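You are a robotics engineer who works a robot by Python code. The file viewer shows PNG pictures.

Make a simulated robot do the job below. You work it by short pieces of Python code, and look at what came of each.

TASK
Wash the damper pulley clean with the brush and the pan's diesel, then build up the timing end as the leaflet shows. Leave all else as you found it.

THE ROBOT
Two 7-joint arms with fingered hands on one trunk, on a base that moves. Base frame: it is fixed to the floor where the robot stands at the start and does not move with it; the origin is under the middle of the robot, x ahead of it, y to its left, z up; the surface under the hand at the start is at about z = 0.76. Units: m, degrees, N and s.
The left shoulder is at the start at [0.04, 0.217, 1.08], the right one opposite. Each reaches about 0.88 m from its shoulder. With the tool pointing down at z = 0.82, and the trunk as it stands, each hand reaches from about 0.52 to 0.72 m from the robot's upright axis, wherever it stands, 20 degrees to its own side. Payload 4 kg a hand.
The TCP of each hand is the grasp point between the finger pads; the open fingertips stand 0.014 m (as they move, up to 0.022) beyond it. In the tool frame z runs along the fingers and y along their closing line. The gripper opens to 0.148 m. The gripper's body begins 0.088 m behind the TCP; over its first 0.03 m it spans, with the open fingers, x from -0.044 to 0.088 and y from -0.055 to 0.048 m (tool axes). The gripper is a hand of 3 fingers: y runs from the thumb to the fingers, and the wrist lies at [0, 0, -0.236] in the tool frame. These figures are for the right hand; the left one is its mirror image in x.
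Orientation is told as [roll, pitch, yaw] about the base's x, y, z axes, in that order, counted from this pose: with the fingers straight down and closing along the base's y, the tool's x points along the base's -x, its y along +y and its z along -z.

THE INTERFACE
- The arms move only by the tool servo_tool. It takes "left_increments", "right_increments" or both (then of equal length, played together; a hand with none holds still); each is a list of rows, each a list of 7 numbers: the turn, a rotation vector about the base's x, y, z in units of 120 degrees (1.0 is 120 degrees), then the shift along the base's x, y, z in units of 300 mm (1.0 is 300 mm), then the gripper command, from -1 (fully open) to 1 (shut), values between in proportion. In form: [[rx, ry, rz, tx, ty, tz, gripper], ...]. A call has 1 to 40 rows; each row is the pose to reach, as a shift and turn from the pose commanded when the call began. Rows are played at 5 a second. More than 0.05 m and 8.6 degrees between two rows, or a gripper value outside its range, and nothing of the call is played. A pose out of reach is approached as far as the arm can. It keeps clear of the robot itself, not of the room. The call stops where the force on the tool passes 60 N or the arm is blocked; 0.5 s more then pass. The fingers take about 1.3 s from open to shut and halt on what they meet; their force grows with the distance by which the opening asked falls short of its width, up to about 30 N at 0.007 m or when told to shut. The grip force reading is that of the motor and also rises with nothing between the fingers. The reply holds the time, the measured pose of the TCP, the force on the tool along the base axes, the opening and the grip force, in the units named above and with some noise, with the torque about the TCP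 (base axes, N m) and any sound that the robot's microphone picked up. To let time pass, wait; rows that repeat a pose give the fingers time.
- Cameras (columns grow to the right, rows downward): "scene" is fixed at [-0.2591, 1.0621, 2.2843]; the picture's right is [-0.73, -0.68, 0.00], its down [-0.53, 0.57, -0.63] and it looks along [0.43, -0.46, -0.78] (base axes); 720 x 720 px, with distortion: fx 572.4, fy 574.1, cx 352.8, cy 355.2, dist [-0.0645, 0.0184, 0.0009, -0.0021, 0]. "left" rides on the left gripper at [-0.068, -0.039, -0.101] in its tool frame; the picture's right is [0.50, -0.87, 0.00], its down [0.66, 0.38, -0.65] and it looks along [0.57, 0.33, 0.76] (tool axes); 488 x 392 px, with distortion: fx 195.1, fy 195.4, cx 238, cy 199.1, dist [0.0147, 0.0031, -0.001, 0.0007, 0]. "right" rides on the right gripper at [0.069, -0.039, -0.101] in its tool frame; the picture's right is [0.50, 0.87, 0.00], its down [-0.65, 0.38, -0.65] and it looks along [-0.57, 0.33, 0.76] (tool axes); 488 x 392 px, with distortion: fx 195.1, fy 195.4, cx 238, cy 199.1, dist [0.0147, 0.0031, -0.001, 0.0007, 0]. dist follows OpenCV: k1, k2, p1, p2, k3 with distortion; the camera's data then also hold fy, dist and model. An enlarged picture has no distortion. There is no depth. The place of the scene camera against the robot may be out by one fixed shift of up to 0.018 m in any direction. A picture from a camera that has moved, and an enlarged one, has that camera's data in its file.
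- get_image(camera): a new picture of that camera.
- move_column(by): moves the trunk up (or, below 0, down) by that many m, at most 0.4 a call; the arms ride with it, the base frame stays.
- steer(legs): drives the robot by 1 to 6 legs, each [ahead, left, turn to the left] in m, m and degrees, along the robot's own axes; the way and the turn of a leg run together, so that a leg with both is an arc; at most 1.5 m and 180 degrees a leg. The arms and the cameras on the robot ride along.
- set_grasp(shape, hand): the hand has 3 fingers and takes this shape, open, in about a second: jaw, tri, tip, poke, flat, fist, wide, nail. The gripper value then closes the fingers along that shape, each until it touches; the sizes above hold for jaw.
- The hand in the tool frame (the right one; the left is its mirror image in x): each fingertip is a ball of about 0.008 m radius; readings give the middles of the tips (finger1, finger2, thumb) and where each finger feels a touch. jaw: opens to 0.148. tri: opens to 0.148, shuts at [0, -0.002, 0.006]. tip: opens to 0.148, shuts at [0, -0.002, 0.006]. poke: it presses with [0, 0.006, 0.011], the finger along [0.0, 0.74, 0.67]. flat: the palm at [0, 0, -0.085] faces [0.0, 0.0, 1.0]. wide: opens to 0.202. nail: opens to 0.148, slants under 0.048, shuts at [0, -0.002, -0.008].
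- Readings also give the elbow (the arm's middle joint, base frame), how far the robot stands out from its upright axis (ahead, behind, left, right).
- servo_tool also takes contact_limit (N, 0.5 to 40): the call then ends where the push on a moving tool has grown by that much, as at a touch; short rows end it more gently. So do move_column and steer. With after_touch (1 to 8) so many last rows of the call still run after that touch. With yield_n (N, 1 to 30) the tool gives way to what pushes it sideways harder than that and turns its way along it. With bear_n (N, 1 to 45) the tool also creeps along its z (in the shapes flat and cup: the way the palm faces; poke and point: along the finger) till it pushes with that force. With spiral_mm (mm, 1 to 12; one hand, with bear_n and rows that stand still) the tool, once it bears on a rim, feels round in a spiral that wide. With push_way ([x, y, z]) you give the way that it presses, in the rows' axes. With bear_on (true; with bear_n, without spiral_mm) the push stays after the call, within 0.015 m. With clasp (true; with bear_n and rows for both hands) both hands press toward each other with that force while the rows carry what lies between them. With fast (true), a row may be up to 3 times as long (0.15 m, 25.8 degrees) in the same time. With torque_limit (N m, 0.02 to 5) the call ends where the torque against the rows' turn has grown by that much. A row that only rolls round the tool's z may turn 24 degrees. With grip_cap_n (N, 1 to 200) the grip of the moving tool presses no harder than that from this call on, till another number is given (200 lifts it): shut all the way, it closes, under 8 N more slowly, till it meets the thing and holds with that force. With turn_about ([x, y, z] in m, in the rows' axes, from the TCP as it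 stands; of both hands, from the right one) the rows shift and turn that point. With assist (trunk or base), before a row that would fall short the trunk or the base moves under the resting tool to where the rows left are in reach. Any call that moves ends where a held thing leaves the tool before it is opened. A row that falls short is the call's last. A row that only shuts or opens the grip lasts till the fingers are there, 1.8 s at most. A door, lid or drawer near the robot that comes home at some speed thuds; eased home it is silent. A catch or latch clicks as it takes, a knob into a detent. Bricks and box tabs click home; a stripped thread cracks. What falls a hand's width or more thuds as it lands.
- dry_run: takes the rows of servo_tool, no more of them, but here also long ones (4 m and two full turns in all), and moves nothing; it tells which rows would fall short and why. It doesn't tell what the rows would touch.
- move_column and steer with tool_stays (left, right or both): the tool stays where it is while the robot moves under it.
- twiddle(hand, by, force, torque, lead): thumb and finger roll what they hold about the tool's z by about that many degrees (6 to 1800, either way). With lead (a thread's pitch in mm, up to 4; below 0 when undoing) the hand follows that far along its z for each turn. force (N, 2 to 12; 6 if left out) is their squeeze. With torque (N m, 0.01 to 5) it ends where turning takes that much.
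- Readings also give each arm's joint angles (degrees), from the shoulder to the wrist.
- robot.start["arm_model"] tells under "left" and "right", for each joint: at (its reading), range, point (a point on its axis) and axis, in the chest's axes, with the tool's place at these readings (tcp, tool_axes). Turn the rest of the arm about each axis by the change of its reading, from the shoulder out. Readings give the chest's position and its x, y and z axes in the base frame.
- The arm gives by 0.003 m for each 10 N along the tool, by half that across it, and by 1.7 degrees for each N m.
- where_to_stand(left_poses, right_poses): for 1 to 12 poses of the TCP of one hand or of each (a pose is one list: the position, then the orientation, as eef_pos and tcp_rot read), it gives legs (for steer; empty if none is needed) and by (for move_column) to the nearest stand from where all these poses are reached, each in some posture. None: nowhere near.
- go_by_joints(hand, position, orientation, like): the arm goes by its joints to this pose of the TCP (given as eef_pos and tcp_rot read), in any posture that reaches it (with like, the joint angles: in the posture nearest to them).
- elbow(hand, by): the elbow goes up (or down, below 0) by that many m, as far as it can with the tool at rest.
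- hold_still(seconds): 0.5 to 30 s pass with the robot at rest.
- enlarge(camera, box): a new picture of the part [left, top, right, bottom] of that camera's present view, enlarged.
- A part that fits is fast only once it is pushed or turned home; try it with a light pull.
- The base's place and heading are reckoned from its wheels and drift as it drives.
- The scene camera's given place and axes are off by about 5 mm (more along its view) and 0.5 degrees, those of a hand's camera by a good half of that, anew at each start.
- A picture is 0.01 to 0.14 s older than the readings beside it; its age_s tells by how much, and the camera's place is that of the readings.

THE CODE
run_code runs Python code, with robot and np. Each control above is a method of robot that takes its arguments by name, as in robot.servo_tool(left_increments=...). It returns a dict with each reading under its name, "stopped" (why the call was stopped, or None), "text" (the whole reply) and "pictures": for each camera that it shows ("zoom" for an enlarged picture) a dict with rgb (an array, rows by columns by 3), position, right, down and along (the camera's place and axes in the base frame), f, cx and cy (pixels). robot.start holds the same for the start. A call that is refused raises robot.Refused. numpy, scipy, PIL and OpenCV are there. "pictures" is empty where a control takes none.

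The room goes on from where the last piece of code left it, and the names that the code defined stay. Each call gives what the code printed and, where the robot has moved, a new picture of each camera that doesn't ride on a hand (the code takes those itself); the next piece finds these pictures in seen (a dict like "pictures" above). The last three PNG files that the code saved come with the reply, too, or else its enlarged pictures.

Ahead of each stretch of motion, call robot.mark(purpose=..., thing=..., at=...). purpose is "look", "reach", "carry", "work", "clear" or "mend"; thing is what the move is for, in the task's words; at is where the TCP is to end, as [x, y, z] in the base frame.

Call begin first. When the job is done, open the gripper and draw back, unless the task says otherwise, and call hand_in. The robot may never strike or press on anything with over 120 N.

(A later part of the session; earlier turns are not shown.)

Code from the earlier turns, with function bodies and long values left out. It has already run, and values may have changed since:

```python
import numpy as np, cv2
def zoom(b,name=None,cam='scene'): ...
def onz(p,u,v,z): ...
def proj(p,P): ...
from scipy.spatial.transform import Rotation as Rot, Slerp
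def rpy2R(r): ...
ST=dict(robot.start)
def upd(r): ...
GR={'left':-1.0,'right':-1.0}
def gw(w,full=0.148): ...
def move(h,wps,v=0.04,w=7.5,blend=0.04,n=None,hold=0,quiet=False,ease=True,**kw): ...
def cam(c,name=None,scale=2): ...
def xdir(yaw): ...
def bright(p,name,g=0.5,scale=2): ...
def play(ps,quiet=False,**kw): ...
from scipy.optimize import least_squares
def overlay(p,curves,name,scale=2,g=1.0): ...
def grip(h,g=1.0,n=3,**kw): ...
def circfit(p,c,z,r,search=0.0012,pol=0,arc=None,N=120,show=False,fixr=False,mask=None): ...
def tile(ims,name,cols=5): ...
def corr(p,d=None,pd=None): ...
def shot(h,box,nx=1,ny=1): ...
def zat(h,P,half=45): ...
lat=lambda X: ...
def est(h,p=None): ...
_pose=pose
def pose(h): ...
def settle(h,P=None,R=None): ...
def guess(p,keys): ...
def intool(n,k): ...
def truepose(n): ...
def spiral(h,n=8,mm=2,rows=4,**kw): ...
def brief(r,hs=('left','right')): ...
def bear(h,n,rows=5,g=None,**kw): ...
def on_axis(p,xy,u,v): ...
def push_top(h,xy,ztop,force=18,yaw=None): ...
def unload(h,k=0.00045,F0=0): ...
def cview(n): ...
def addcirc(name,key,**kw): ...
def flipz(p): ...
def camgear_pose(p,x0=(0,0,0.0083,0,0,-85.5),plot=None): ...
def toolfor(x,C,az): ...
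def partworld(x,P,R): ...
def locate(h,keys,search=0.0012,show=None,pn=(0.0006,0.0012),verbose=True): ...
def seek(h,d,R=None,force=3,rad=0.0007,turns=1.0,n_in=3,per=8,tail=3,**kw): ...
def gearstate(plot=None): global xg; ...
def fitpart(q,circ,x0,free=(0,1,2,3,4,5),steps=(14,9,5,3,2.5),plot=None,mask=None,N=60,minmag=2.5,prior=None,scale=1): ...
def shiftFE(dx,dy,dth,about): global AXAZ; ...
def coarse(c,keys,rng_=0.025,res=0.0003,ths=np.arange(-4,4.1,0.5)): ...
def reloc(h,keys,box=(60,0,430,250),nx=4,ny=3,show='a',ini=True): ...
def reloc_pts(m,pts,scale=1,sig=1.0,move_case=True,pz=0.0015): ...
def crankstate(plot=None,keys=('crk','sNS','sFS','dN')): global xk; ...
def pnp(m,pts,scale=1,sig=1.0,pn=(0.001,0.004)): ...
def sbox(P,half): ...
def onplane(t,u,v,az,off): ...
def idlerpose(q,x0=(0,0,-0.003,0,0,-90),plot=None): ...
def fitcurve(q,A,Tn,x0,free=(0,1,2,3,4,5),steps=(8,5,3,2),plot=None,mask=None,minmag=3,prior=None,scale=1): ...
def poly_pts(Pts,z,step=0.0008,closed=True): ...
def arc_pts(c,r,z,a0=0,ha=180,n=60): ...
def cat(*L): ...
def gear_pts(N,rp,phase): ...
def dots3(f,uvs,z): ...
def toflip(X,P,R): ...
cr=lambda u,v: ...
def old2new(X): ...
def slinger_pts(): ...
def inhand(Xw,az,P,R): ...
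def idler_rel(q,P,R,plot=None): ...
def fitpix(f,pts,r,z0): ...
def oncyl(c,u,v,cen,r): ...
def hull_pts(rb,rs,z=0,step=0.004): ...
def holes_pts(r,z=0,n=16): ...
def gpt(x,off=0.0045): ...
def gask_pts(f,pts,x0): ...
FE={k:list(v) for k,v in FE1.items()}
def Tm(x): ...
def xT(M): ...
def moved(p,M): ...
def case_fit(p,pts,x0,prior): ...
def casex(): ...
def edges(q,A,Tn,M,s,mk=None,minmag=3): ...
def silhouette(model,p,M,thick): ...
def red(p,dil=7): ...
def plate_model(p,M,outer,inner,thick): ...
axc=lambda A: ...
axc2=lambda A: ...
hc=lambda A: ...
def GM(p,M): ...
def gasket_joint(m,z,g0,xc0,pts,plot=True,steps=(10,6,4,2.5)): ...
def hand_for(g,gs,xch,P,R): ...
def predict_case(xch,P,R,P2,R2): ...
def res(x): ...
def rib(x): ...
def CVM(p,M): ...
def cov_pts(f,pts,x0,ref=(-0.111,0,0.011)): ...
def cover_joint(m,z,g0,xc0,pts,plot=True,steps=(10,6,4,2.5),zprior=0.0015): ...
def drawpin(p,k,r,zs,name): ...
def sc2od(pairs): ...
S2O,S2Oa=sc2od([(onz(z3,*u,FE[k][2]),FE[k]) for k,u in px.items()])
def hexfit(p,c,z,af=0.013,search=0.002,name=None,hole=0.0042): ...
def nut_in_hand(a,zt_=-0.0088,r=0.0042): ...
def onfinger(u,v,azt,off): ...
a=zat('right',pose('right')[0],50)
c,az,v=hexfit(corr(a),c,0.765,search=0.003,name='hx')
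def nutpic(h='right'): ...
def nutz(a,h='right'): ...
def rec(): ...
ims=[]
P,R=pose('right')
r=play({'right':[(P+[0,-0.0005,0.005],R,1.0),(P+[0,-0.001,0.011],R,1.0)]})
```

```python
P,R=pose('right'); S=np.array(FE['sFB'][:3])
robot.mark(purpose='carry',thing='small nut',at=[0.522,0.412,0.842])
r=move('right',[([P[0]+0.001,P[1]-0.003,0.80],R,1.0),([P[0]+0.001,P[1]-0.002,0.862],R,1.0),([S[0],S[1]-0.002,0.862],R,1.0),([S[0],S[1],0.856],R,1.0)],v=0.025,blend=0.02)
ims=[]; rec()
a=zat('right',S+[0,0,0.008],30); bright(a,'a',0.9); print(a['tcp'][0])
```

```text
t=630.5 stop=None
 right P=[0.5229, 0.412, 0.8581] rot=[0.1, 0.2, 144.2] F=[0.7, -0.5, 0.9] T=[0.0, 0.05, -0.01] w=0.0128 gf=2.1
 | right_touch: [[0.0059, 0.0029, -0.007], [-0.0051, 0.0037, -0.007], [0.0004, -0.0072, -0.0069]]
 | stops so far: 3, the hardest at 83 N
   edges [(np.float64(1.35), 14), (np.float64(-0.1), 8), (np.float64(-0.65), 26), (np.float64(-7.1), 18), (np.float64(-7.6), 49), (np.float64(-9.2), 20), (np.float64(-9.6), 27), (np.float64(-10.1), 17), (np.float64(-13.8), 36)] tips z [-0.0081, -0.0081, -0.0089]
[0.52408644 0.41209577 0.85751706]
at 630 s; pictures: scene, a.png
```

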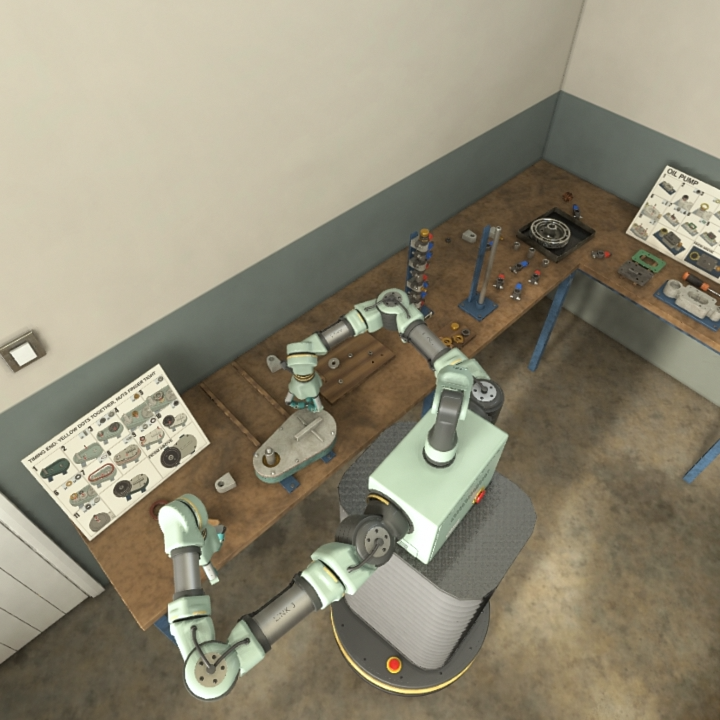

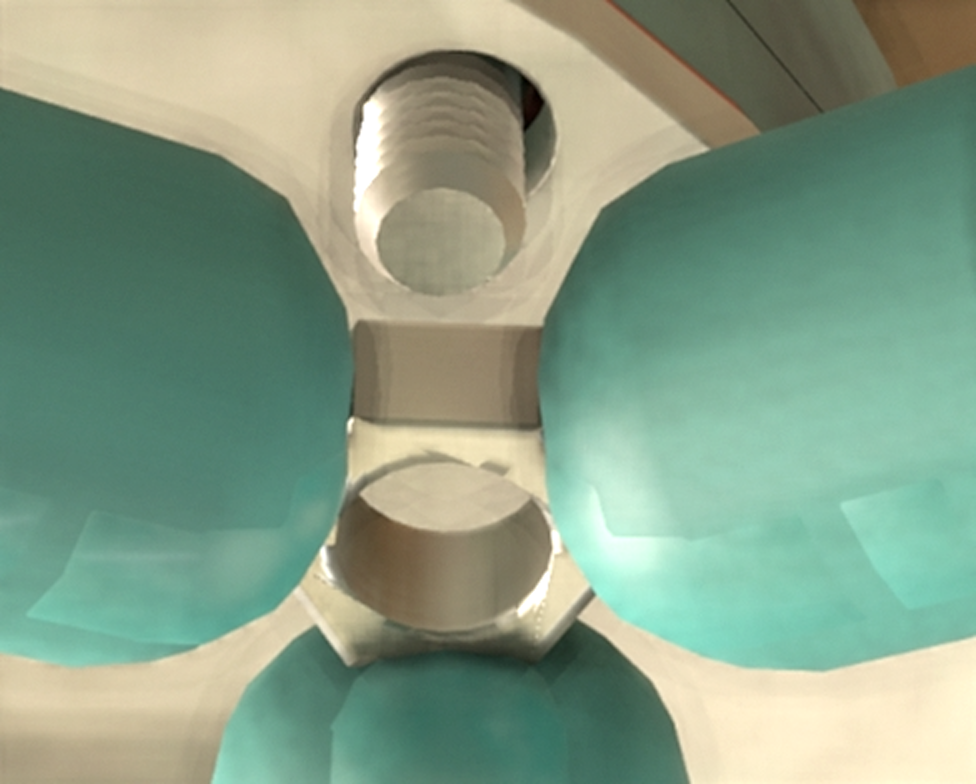

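```python
def stud_off(h,k,a,others=(),zn=-0.0076,name='b'):
    P,R=a['tcp']; c=corr(a); S=np.array(FE[k][:3])
    nh,qn=nut_in_hand(a,zn); best=None
    for dx in (-0.002,0,0.002):
        for dy in (-0.002,0,0.002):
            try: s_,r_,q_=circfit(c,S+[dx,dy,0],S[2],0.003,0.0012,fixr=False)
            except Exception: continue
            if abs(r_-0.003)<0.0003 and (best is None or q_>best[2]): best=(s_,r_,q_)
    s_,r_,q_=best; C=P+R@nh
    print('nut in hand',(nh*1e3).round(2),qn,'stud',s_.round(4),'r %.5f'%r_,q_,'offset mm',((s_-C)*1e3).round(2))
    overlay(c,[[s_+r_*xdir(t) for t in range(0,360,10)],[C+0.0042*xdir(t) for t in range(0,360,10)]],name)
    return s_,r_,C
s_,r_,C=stud_off('right','sFB',a)
Pt,Rt=locate('right',['sFB','dF','dN','sNB','crk','sFS','sNS'],search=0.002,show='c'); print(Pt,a['tcp'][0])
```

```text
nut in hand [ 0.03 -1.05 -7.6 ] 0.53 stud [0.5247 0.4134 0.8436] r 0.00292 0.93 offset mm [  0.     0.41 -21.51]
   sFB [ 2.2 -0.6] r 0.0044 0.37
   dF [ 1.4 -1.2] r 0.0029 0.53
dN no rim
   sNB [0.1 0.1] r 0.0026 0.43
crk out of view
sFS out of view
   sNS [0.7 0.9] r 0.0031 0.72
[0.52322887 0.41158443 0.85738938] [0.52408644 0.41209577 0.85751706]
at 630 s; pictures: b.png, c.png
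```

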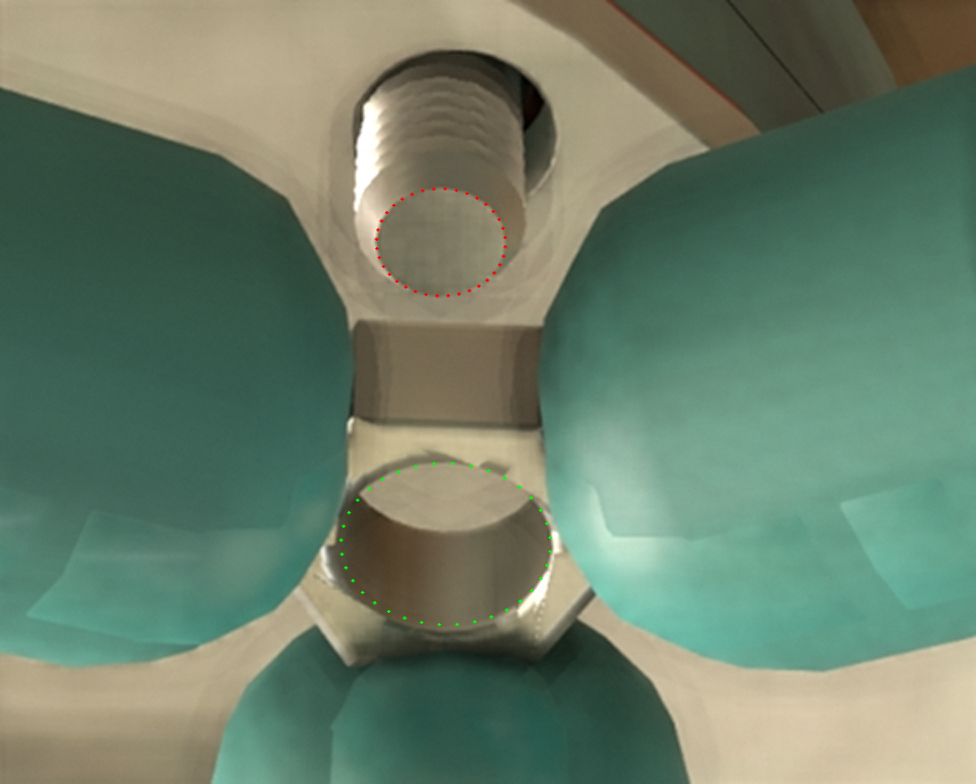

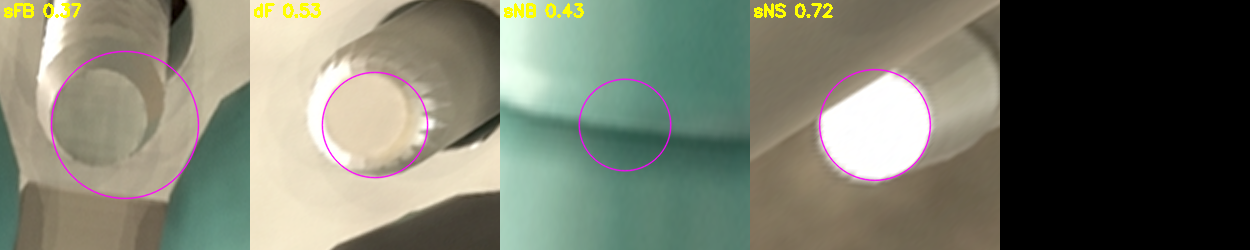

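```python
def scz(P,half=14,name='b'):
    # odom -> scene
    o=S2O(np.array([0,0,0.])); Q=Rot.from_euler('z',-S2Oa,degrees=True).as_matrix(); Ps=Q@(np.array(P)-[o[0],o[1],0]); u=np.ravel(proj(seen['scene'],Ps[None]))
    return zoom([u[0]-half,u[1]-half,u[0]+half,u[1]+half],name)
zs=scz(S+[0,0,0.008])
```

```text
at 630 s; pictures: b.png
```

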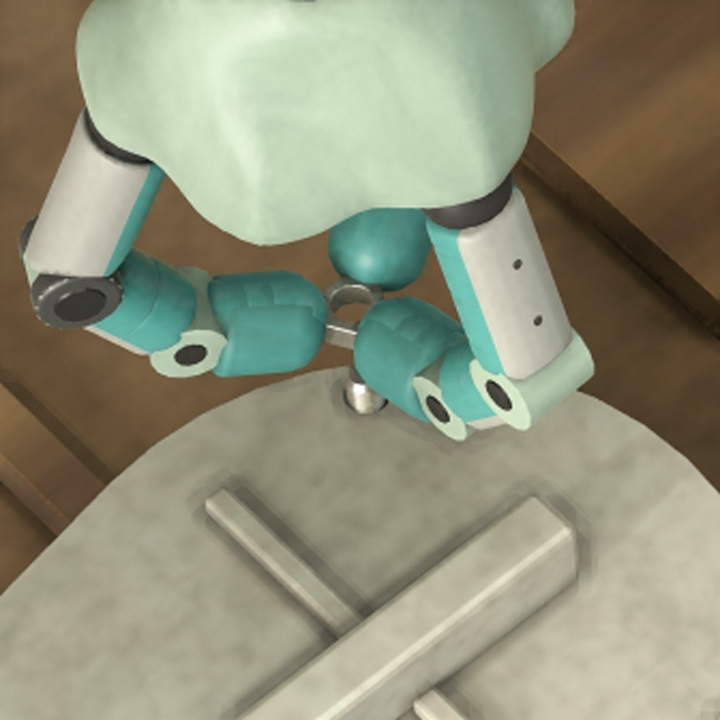

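```python
def two_view(a,s_,C,zs,un,us):
    c=corr(a); o=np.array(c['position']); out=None
    def res(x):
        k=x[0]; sp=o+(s_-o)*(1+k); d=sp-C            # stud minus nut, with the depth scaled
        St=onz(zs,*us,0.8436); Nn=St-Rot.from_euler('z',-S2Oa,degrees=True).as_matrix()@d
        return np.ravel(proj(zs,Nn[None]))-un
    s=least_squares(res,[0.0],x_scale=0.01); k=s.x[0]; d=o+(s_-o)*(1+k)-C; print('k',k,'res',s.fun.round(1),'offset',(d*1e3).round(2)); return d
d=two_view(a,s_,C,zs,np.array([352,299]),np.array([363,371]))
```

```text
k 0.02005491507821531 res [-0.1  0. ] offset [ -1.62   0.61 -23.91]
at 630 s; pictures: none, as the robot has not moved
```

```python
P,R=a['tcp']; settle('right',P,R)
r=move('right',[(P+[d[0],d[1],-0.0145],rpy2R([0,0,144]),1.0)],v=0.008)
a2=zat('right',S+[0,0,0.005],30); bright(a2,'a',0.9); print(a2['tcp'][0]-P); zs=scz(S+[0,0,0.008],10)
```

```text
t=631.8 stop=None
 right P=[0.5214, 0.4119, 0.8415] rot=[-0.1, -0.3, 143.7] F=[0.4, 0.3, 0.7] T=[0.02, -0.01, 0.0] w=0.0128 gf=2.8
 | right_touch: [[0.0062, 0.003, -0.007], [-0.0055, 0.0036, -0.0075], [-0.0002, -0.0077, -0.0075]]
 | stops so far: 3, the hardest at 83 N
[-0.00277676 -0.00048005 -0.0162293 ]
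at 632 s; pictures: scene, a.png, b.png
```

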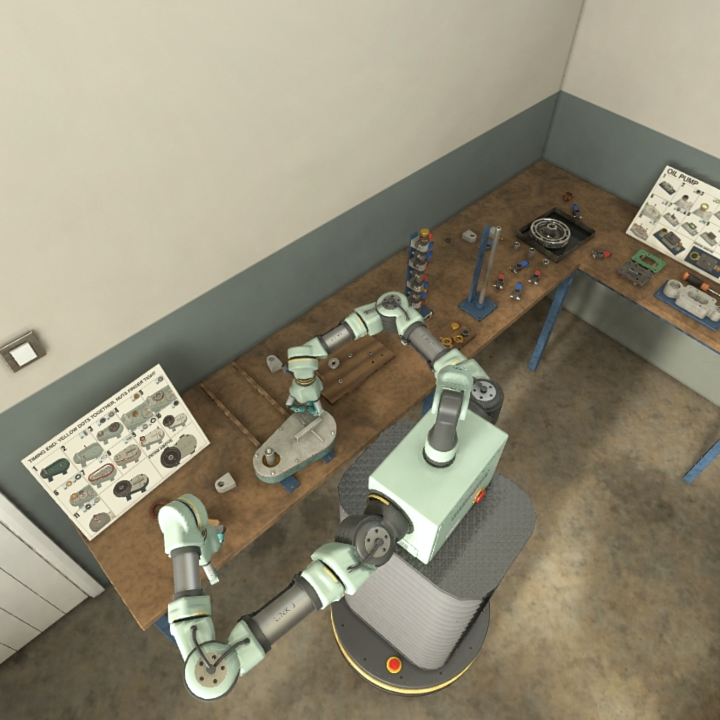

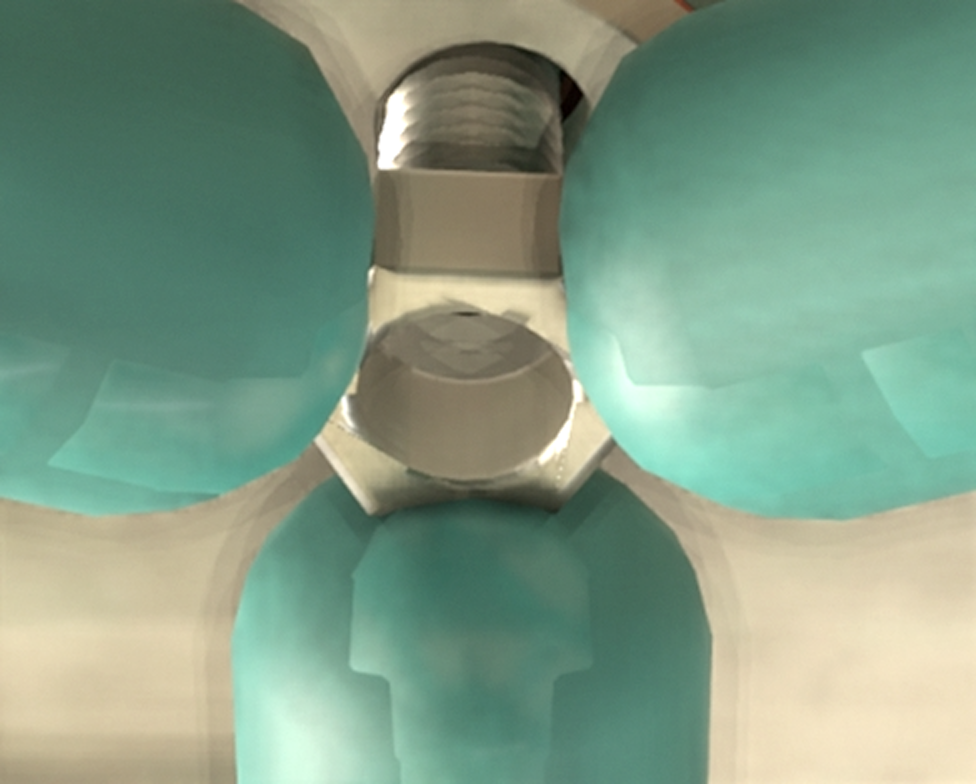

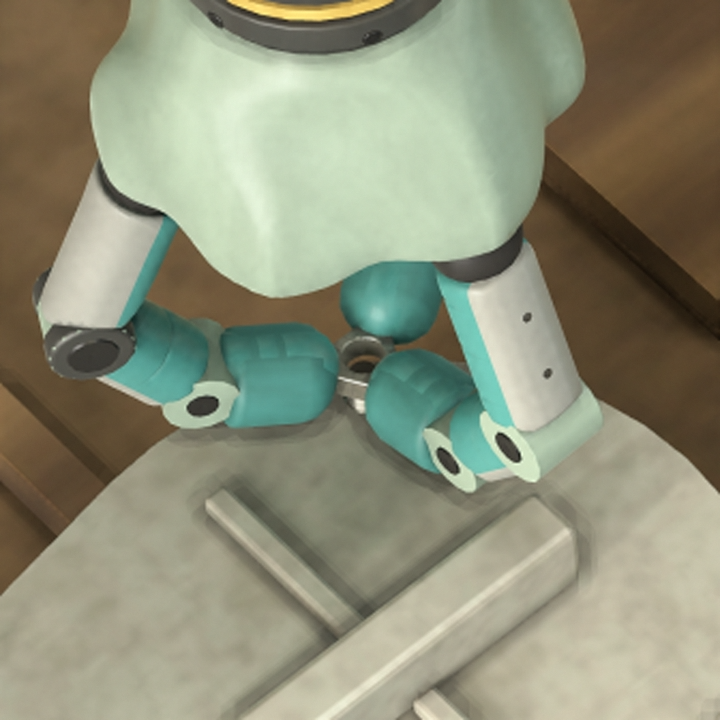

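```python
z0=pose('right')[0][2]
r=bear('right',3,4); ims=[]; rec()
a2=shot('right',[238-30,199.1-31,238+30,199.1+17]); bright(a2,'a',0.9); print(a2['tcp'][0]); zs=scz(S+[0,0,0.008],10)
```

```text
t=633.0 stop=None
 right P=[0.5211, 0.4127, 0.8385] rot=[-0.1, -0.2, 143.8] F=[1.3, -0.2, 2.0] T=[-0.01, 0.05, -0.02] w=0.0127 gf=3.1
 | right_mean force: [0.55, -0.09, 0.28]
 | right_touch: [[0.0058, 0.003, -0.0056], [-0.0048, 0.0024, -0.0064], [-0.0001, -0.0084, -0.0063]]
 | stops so far: 3, the hardest at 83 N
   edges [(np.float64(1.45), 66), (np.float64(-5.1), 14), (np.float64(-5.7), 49), (np.float64(-7.4), 33), (np.float64(-8.2), 18), (np.float64(-10.15), 12), (np.float64(-10.7), 12), (np.float64(-11.25), 13), (np.float64(-11.9), 16), (np.float64(-13.1), 9)] tips z [-0.0088, -0.0093, -0.0089]
[0.52098183 0.41163509 0.83780384]
at 633 s; pictures: scene, a.png, b.png
```

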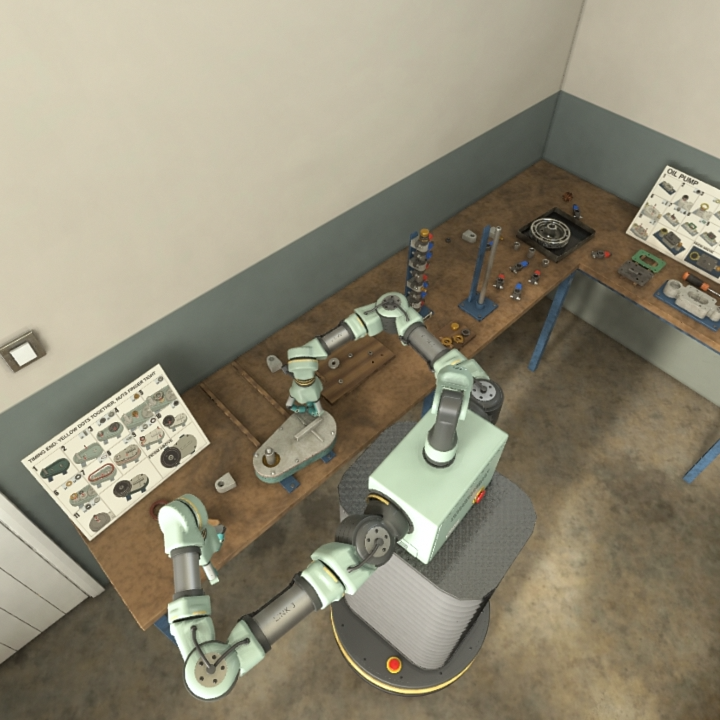

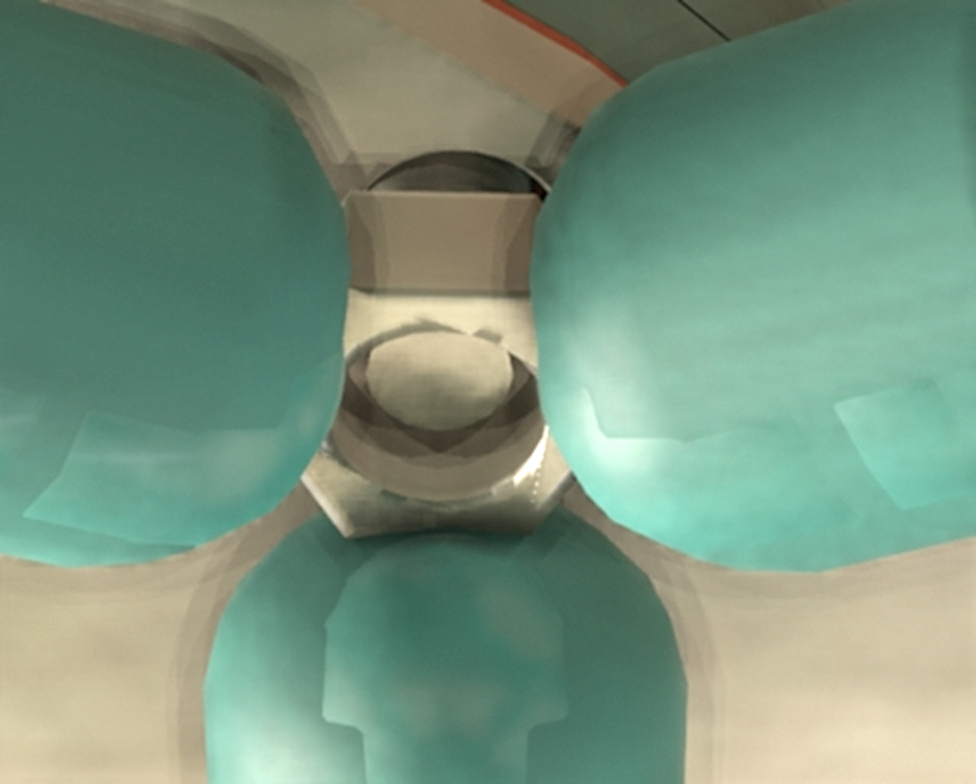

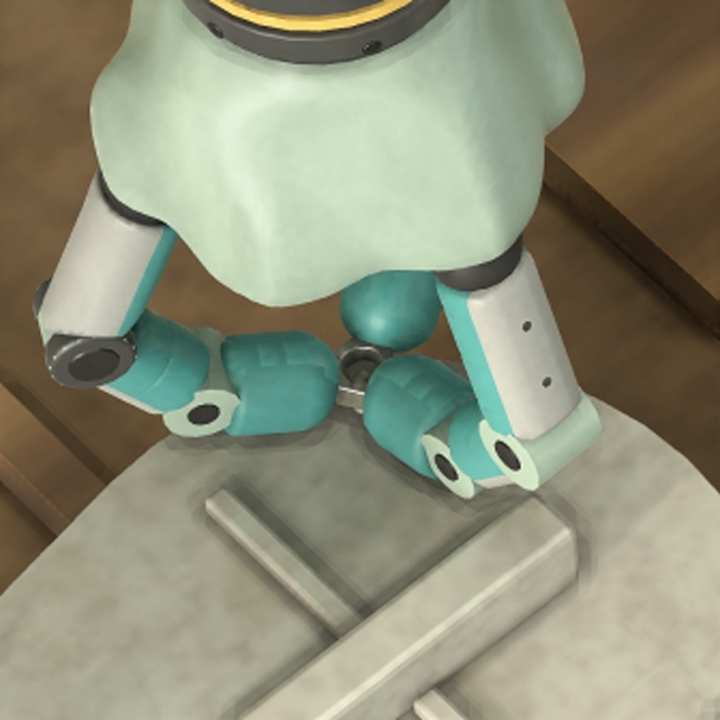

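```python
robot.mark(purpose='work',thing='small nut',at=[0.522,0.412,0.833])
P=est('right')[0]; R=pose('right')[1]; settle('right',P,R); g=gw(0.018)
r=play({'right':[(P+[0.0004,0,0],R,g),(P+[0.0007,0,-0.002],R,g),(P+[0.0007,0,-0.0045],R,g),(P+[0.0007,0,-0.0055],R,g)]},grip_cap_n=12)
def nutview(h='right'): return shot(h,[238-40,199.1-42,238+40,199.1+22])
ims=[np.asarray(nutview()['rgb'])]
r=upd(robot.twiddle(hand='right',by=240,force=5)); print(r['text'])
ims.append(np.asarray(nutview()['rgb'])); tile(ims,'a',2)
```

```text
t=634.6 stop=None
 right P=[0.5217, 0.4123, 0.8342] rot=[0.2, -0.6, 143.9] F=[1.9, -0.6, 9.3] T=[0.07, 0.54, -0.02] w=0.0170 gf=0.2
 | stops so far: 3, the hardest at 83 N
t: 651.8
left_eef_pos: [0.357, 0.9342, 0.9803]
left_tcp_rot: [-0.1, -0.2, 8.8]
left_ft_force: [-0.7, -0.7, 0.2]
left_mean force: [-0.07, 0.15, 0.19]
left_ft_torque: [0.0, 0.0, -0.01]
left_gripper_width: 0.0475
left_gripper_force: 0.1
left_shape: nail
left_fingertips: [[-0.0267, 0.0156, -0.0072], [0.0259, 0.0155, -0.008], [0.0003, -0.0306, -0.0076]]
left_joint angles: [126.3, 86.1, -114.0, 123.9, -123.7, 122.2, -84.1]
left_elbow: [0.1219, 1.0839, 1.1723]
right_eef_pos: [0.5234, 0.4125, 0.8355]
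right_tcp_rot: [0.3, -0.6, 84.2]
right_ft_force: [0.3, -0.2, 0.5]
right_mean force: [0.13, -0.32, -0.31]
right_ft_torque: [0.04, 0.01, -0.03]
right_gripper_width: 0.0096
right_gripper_force: 0.1
right_shape: nail
right_fingertips: [[0.011, 0.0078, -0.0078], [-0.0111, 0.0058, -0.0085], [0.0, -0.0121, -0.0099]]
right_joint angles: [84.3, 23.5, -95.9, 93.6, -125.3, 97.9, 45.4]
right_elbow: [0.3972, 0.1611, 1.1126]
trunk travel left (down, up): [-0.322, 0.184]
robot x, y, heading: [0.0194, 0.5035, -1.3]
stands out: [0.574, 0.276, 0.649, 0.399]
chest position: [0.0231, 0.5063, 1.1499]
chest axes: [[0.9997, -0.0227, -0.0038], [0.0227, 0.9997, -0.0015], [0.0039, 0.0014, 1.0]]
stops so far: 3, the hardest at 83 N
fingers rolled: 240.0
strokes: 3
at 652 s; pictures: scene, a.png
```

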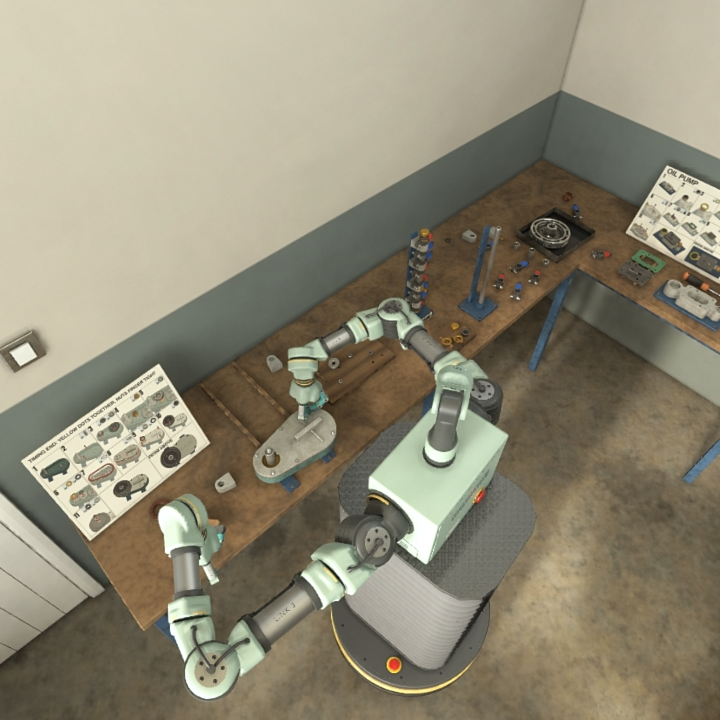

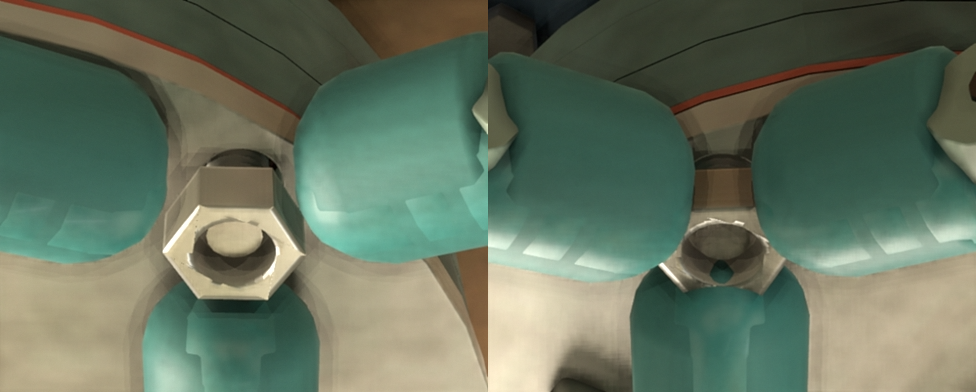

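```python
a2=shot('right',[238-30,199.1-31,238+30,199.1+17]); bright(a2,'a',0.7); print(a2['tcp'][0]); zs=scz(S+[0,0,0.008],10); ims=[]; rec()
q=cam('right'); bright(q,'r',0.9)
```

```text
[0.52338136 0.41213725 0.8344271 ]
   edges [(np.float64(-1.2), 44), (np.float64(-2.0), 10), (np.float64(-3.9), 38), (np.float64(-10.1), 10), (np.float64(-11.2), 53), (np.float64(-12.25), 34), (np.float64(-13.1), 100)] tips z [-0.0078, -0.0085, -0.0099]
at 652 s; pictures: a.png, b.png, r.png
```

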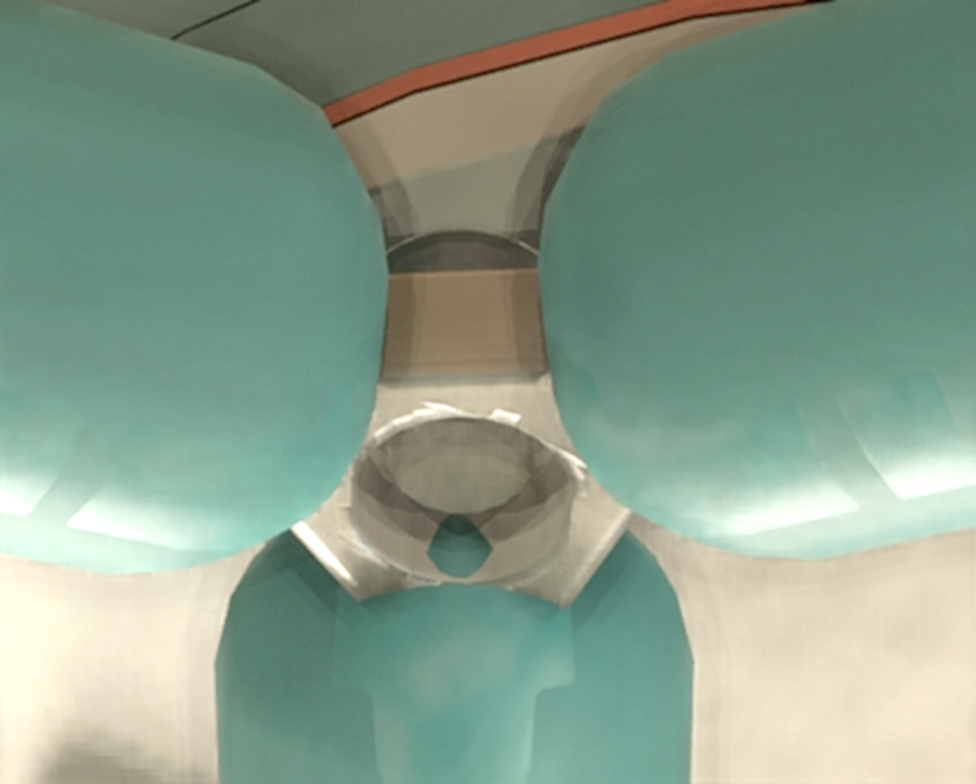

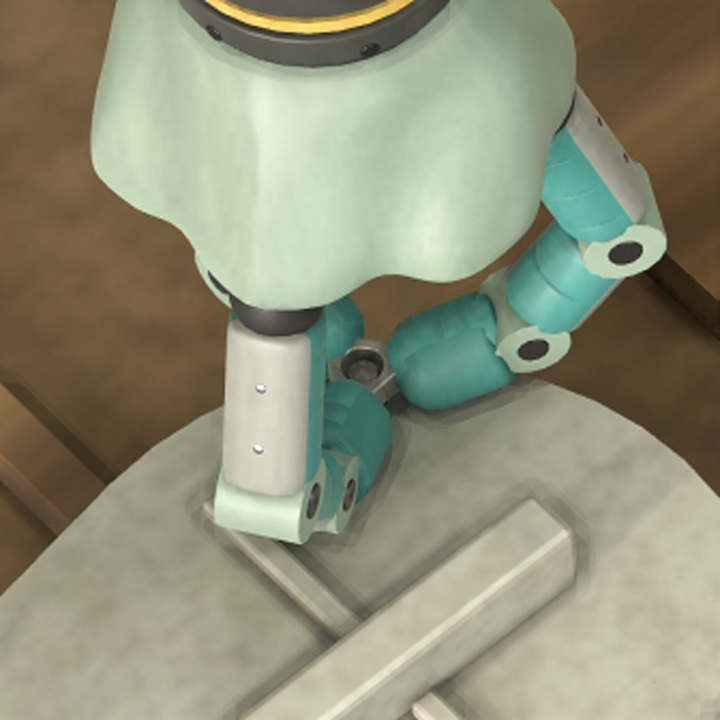

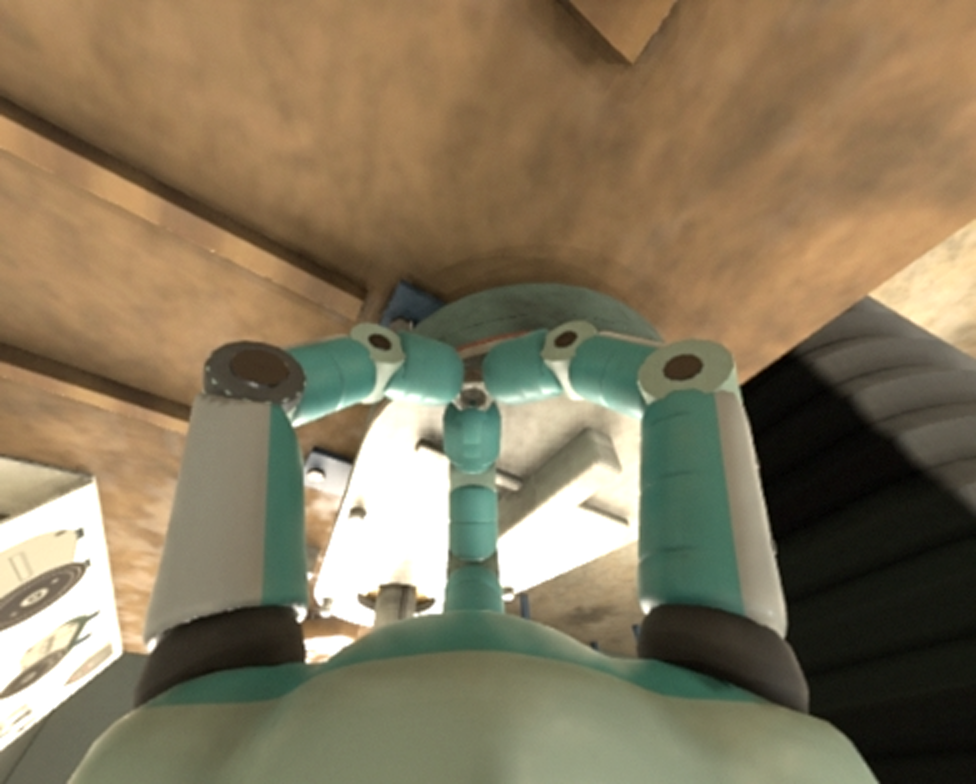

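```python
r=grip('right',1.0,3,grip_cap_n=4)
a2=shot('right',[238-30,199.1-31,238+30,199.1+17]); bright(a2,'a',0.7); print(a2['tcp'][0]); zs=scz(S+[0,0,0.008],10); ims=[]; rec()
```

```text
t=652.9 stop=None
 right P=[0.5234, 0.4125, 0.8352] rot=[0.3, -0.6, 84.2] F=[0.1, 0.3, 0.2] T=[-0.01, 0.01, 0.02] w=0.0075 gf=3.0
 | right_mean force: [-0.23, 0.26, 0.07]
 | right_touch: [[0.0059, 0.0046, -0.0075], [-0.0063, 0.0034, -0.0084], [0.0001, -0.0061, -0.01]]
 | stops so far: 3, the hardest at 83 N
 tips [[0.0103, 0.0059, -0.0092], [-0.0087, 0.0045, -0.0075], [-0.0006, -0.0116, -0.0089]]
[0.5232848  0.4121127  0.83410814]
   edges [(np.float64(-1.55), 41), (np.float64(-2.35), 9), (np.float64(-4.35), 31), (np.float64(-10.5), 8), (np.float64(-11.6), 37), (np.float64(-12.7), 29), (np.float64(-13.5), 108)] tips z [-0.0092, -0.0075, -0.0089]
at 653 s; pictures: scene, a.png, b.png
```

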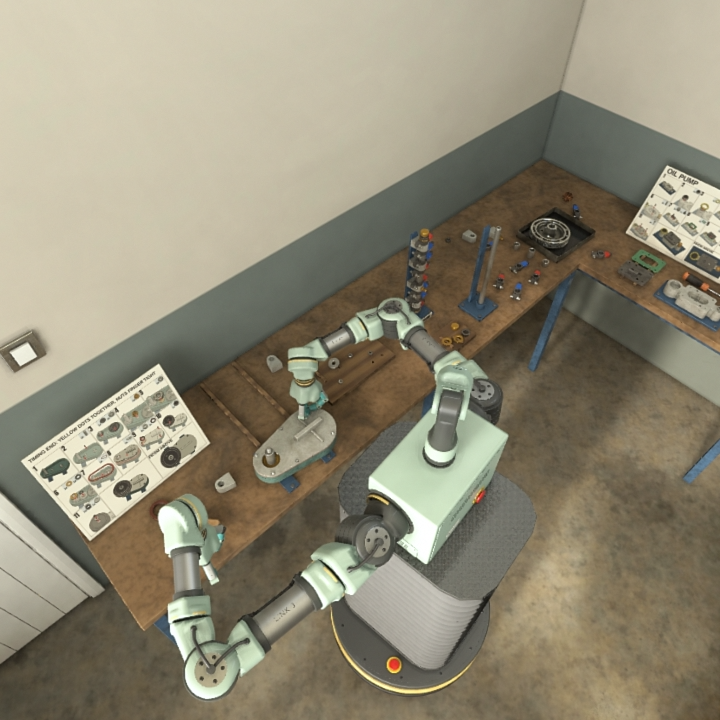

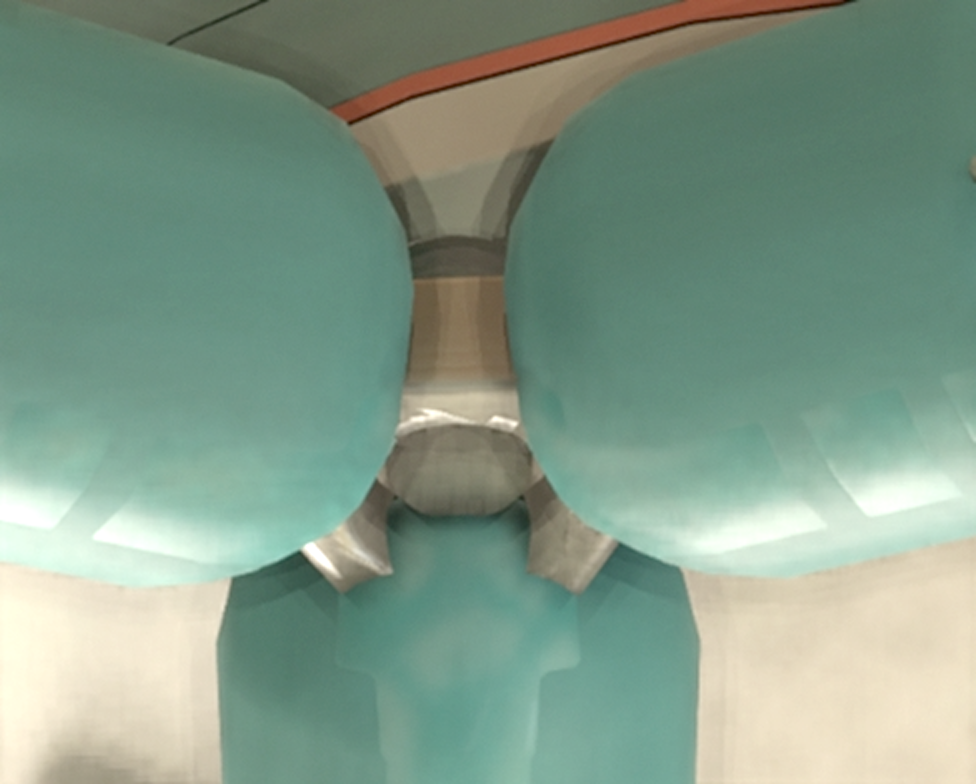

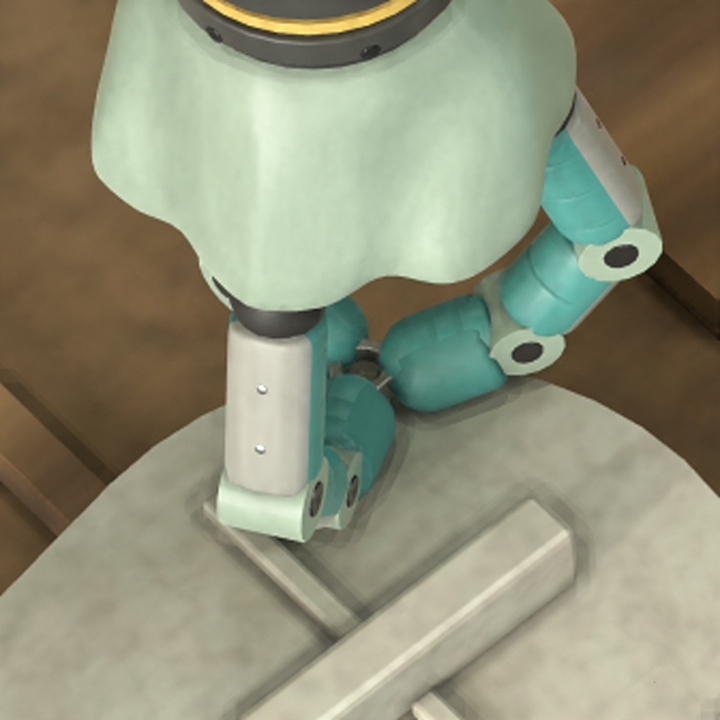

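```python
def roll(h,deg,g,step=24,pre=0,post=0,dz=0,**kw):
    """turn about the vertical by deg (negative = clockwise seen from above)"""
    n=int(np.ceil(abs(deg)/step)); out=None; done=0
    while done<n:
        m=min(n-done,7); z=pose(h)[1][:,2]; z=-z
        rows=[[0,0,0,0,0,0,g]]*(pre if done==0 else 0)+[[*(z*deg*k/n/120),0,0,dz*k/n/0.3,g] for k in range(1,m+1)]
        if done+m==n: rows+=[rows[-1]]*post
        out=upd(robot.servo_tool(**{h+'_increments':rows},**kw)); GR[h]=g; done+=m
        if out['stopped']: break
    brief(out,(h,)); return out
r=roll('right',-90,1.0,step=15,pre=1,grip_cap_n=7,bear_n=3)
a2=shot('right',[238-30,199.1-31,238+30,199.1+17]); bright(a2,'a',0.7); zs=scz(S+[0,0,0.008],10); ims=[]; rec(); print(r['right_joint angles'],r['right_fingertips'])
```

```text
t=655.0 stop=None
 right P=[0.5221, 0.4121, 0.8329] rot=[0.6, 0.1, -6.2] F=[0.2, 0.1, 7.7] T=[0.01, -0.01, 0.01] w=0.0070 gf=7.0
 | stops so far: 3, the hardest at 83 N
   edges [(np.float64(-3.15), 24), (np.float64(-4.4), 14), (np.float64(-5.15), 10), (np.float64(-5.65), 14), (np.float64(-10.9), 9), (np.float64(-11.95), 49), (np.float64(-12.55), 40)] tips z [-0.0097, -0.0097, -0.01]
[75.2, 23.4, -82.6, 93.6, -139.8, 111.7, 127.6] [[0.0089, 0.0051, -0.0097], [-0.0084, 0.0042, -0.0097], [0.0002, -0.0101, -0.01]]
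at 655 s; pictures: scene, a.png, b.png
```

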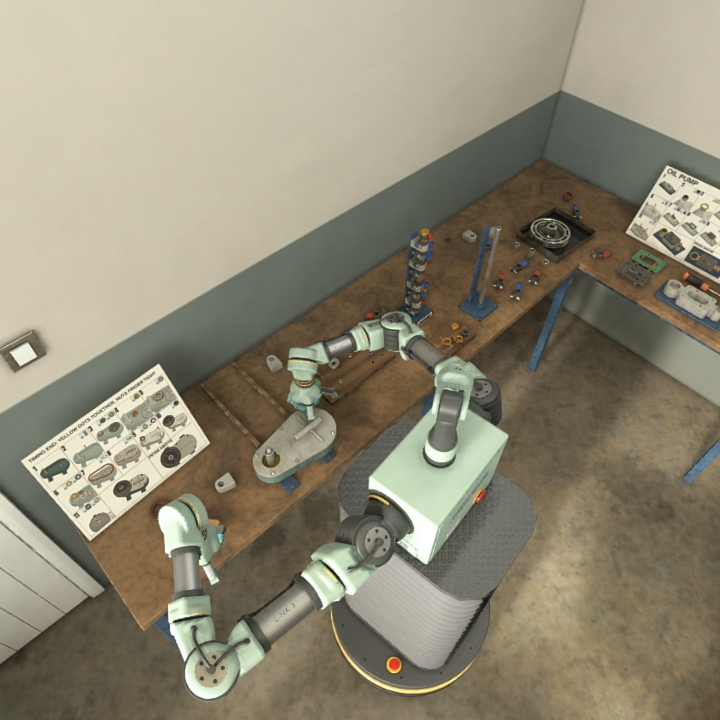

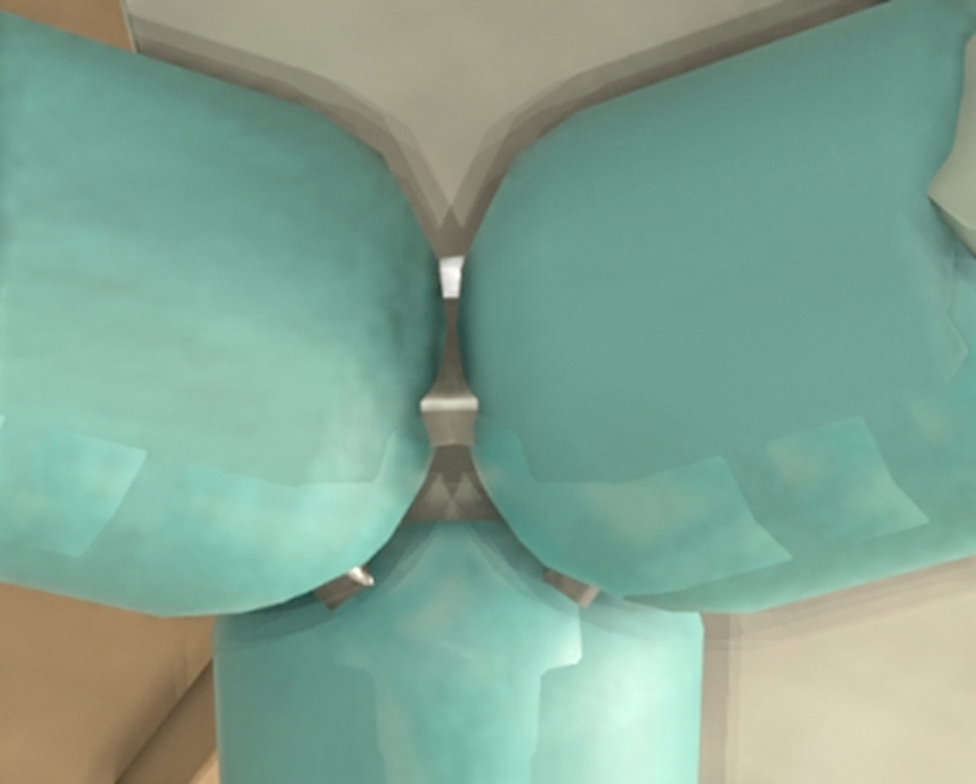

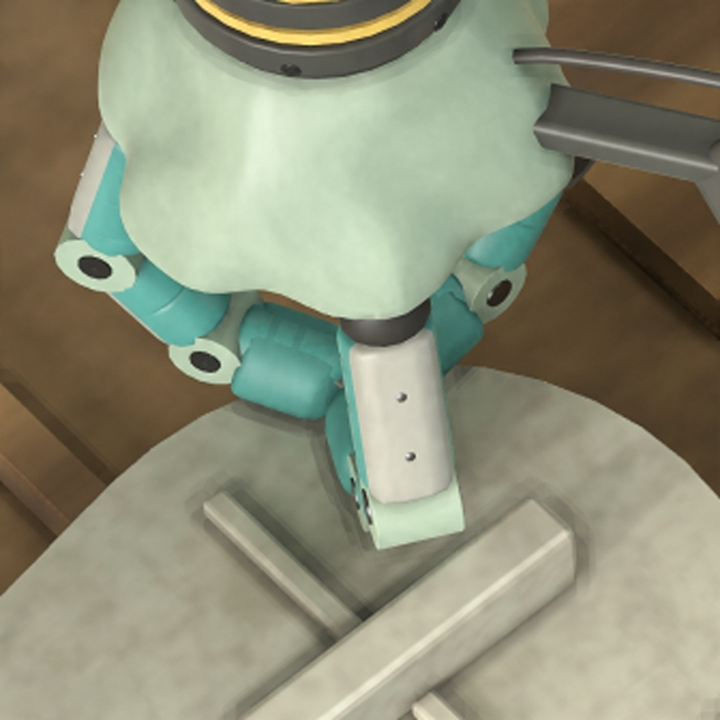

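```python
g=gw(0.018)
r=upd(robot.servo_tool(right_increments=[[0,0,0,0,0,0.002/0.3,g],[0,0,0,0,0,0.005/0.3,g]])); GR['right']=g; brief(r,('right',))
a2=shot('right',[238-30,199.1-31,238+30,199.1+17]); bright(a2,'a',0.7); print(a2['tcp'][0]); zs=scz(S+[0,0,0.008],10)
```

```text
t=655.9 stop=None
 right P=[0.5232, 0.4125, 0.836] rot=[0.5, 0.3, -6.2] F=[-1.2, -0.4, 0.0] T=[0.0, 0.0, 0.06] w=0.0177 gf=0.0
 | stops so far: 3, the hardest at 83 N
[0.52325091 0.41214129 0.83575023]
at 656 s; pictures: scene, a.png, b.png
```

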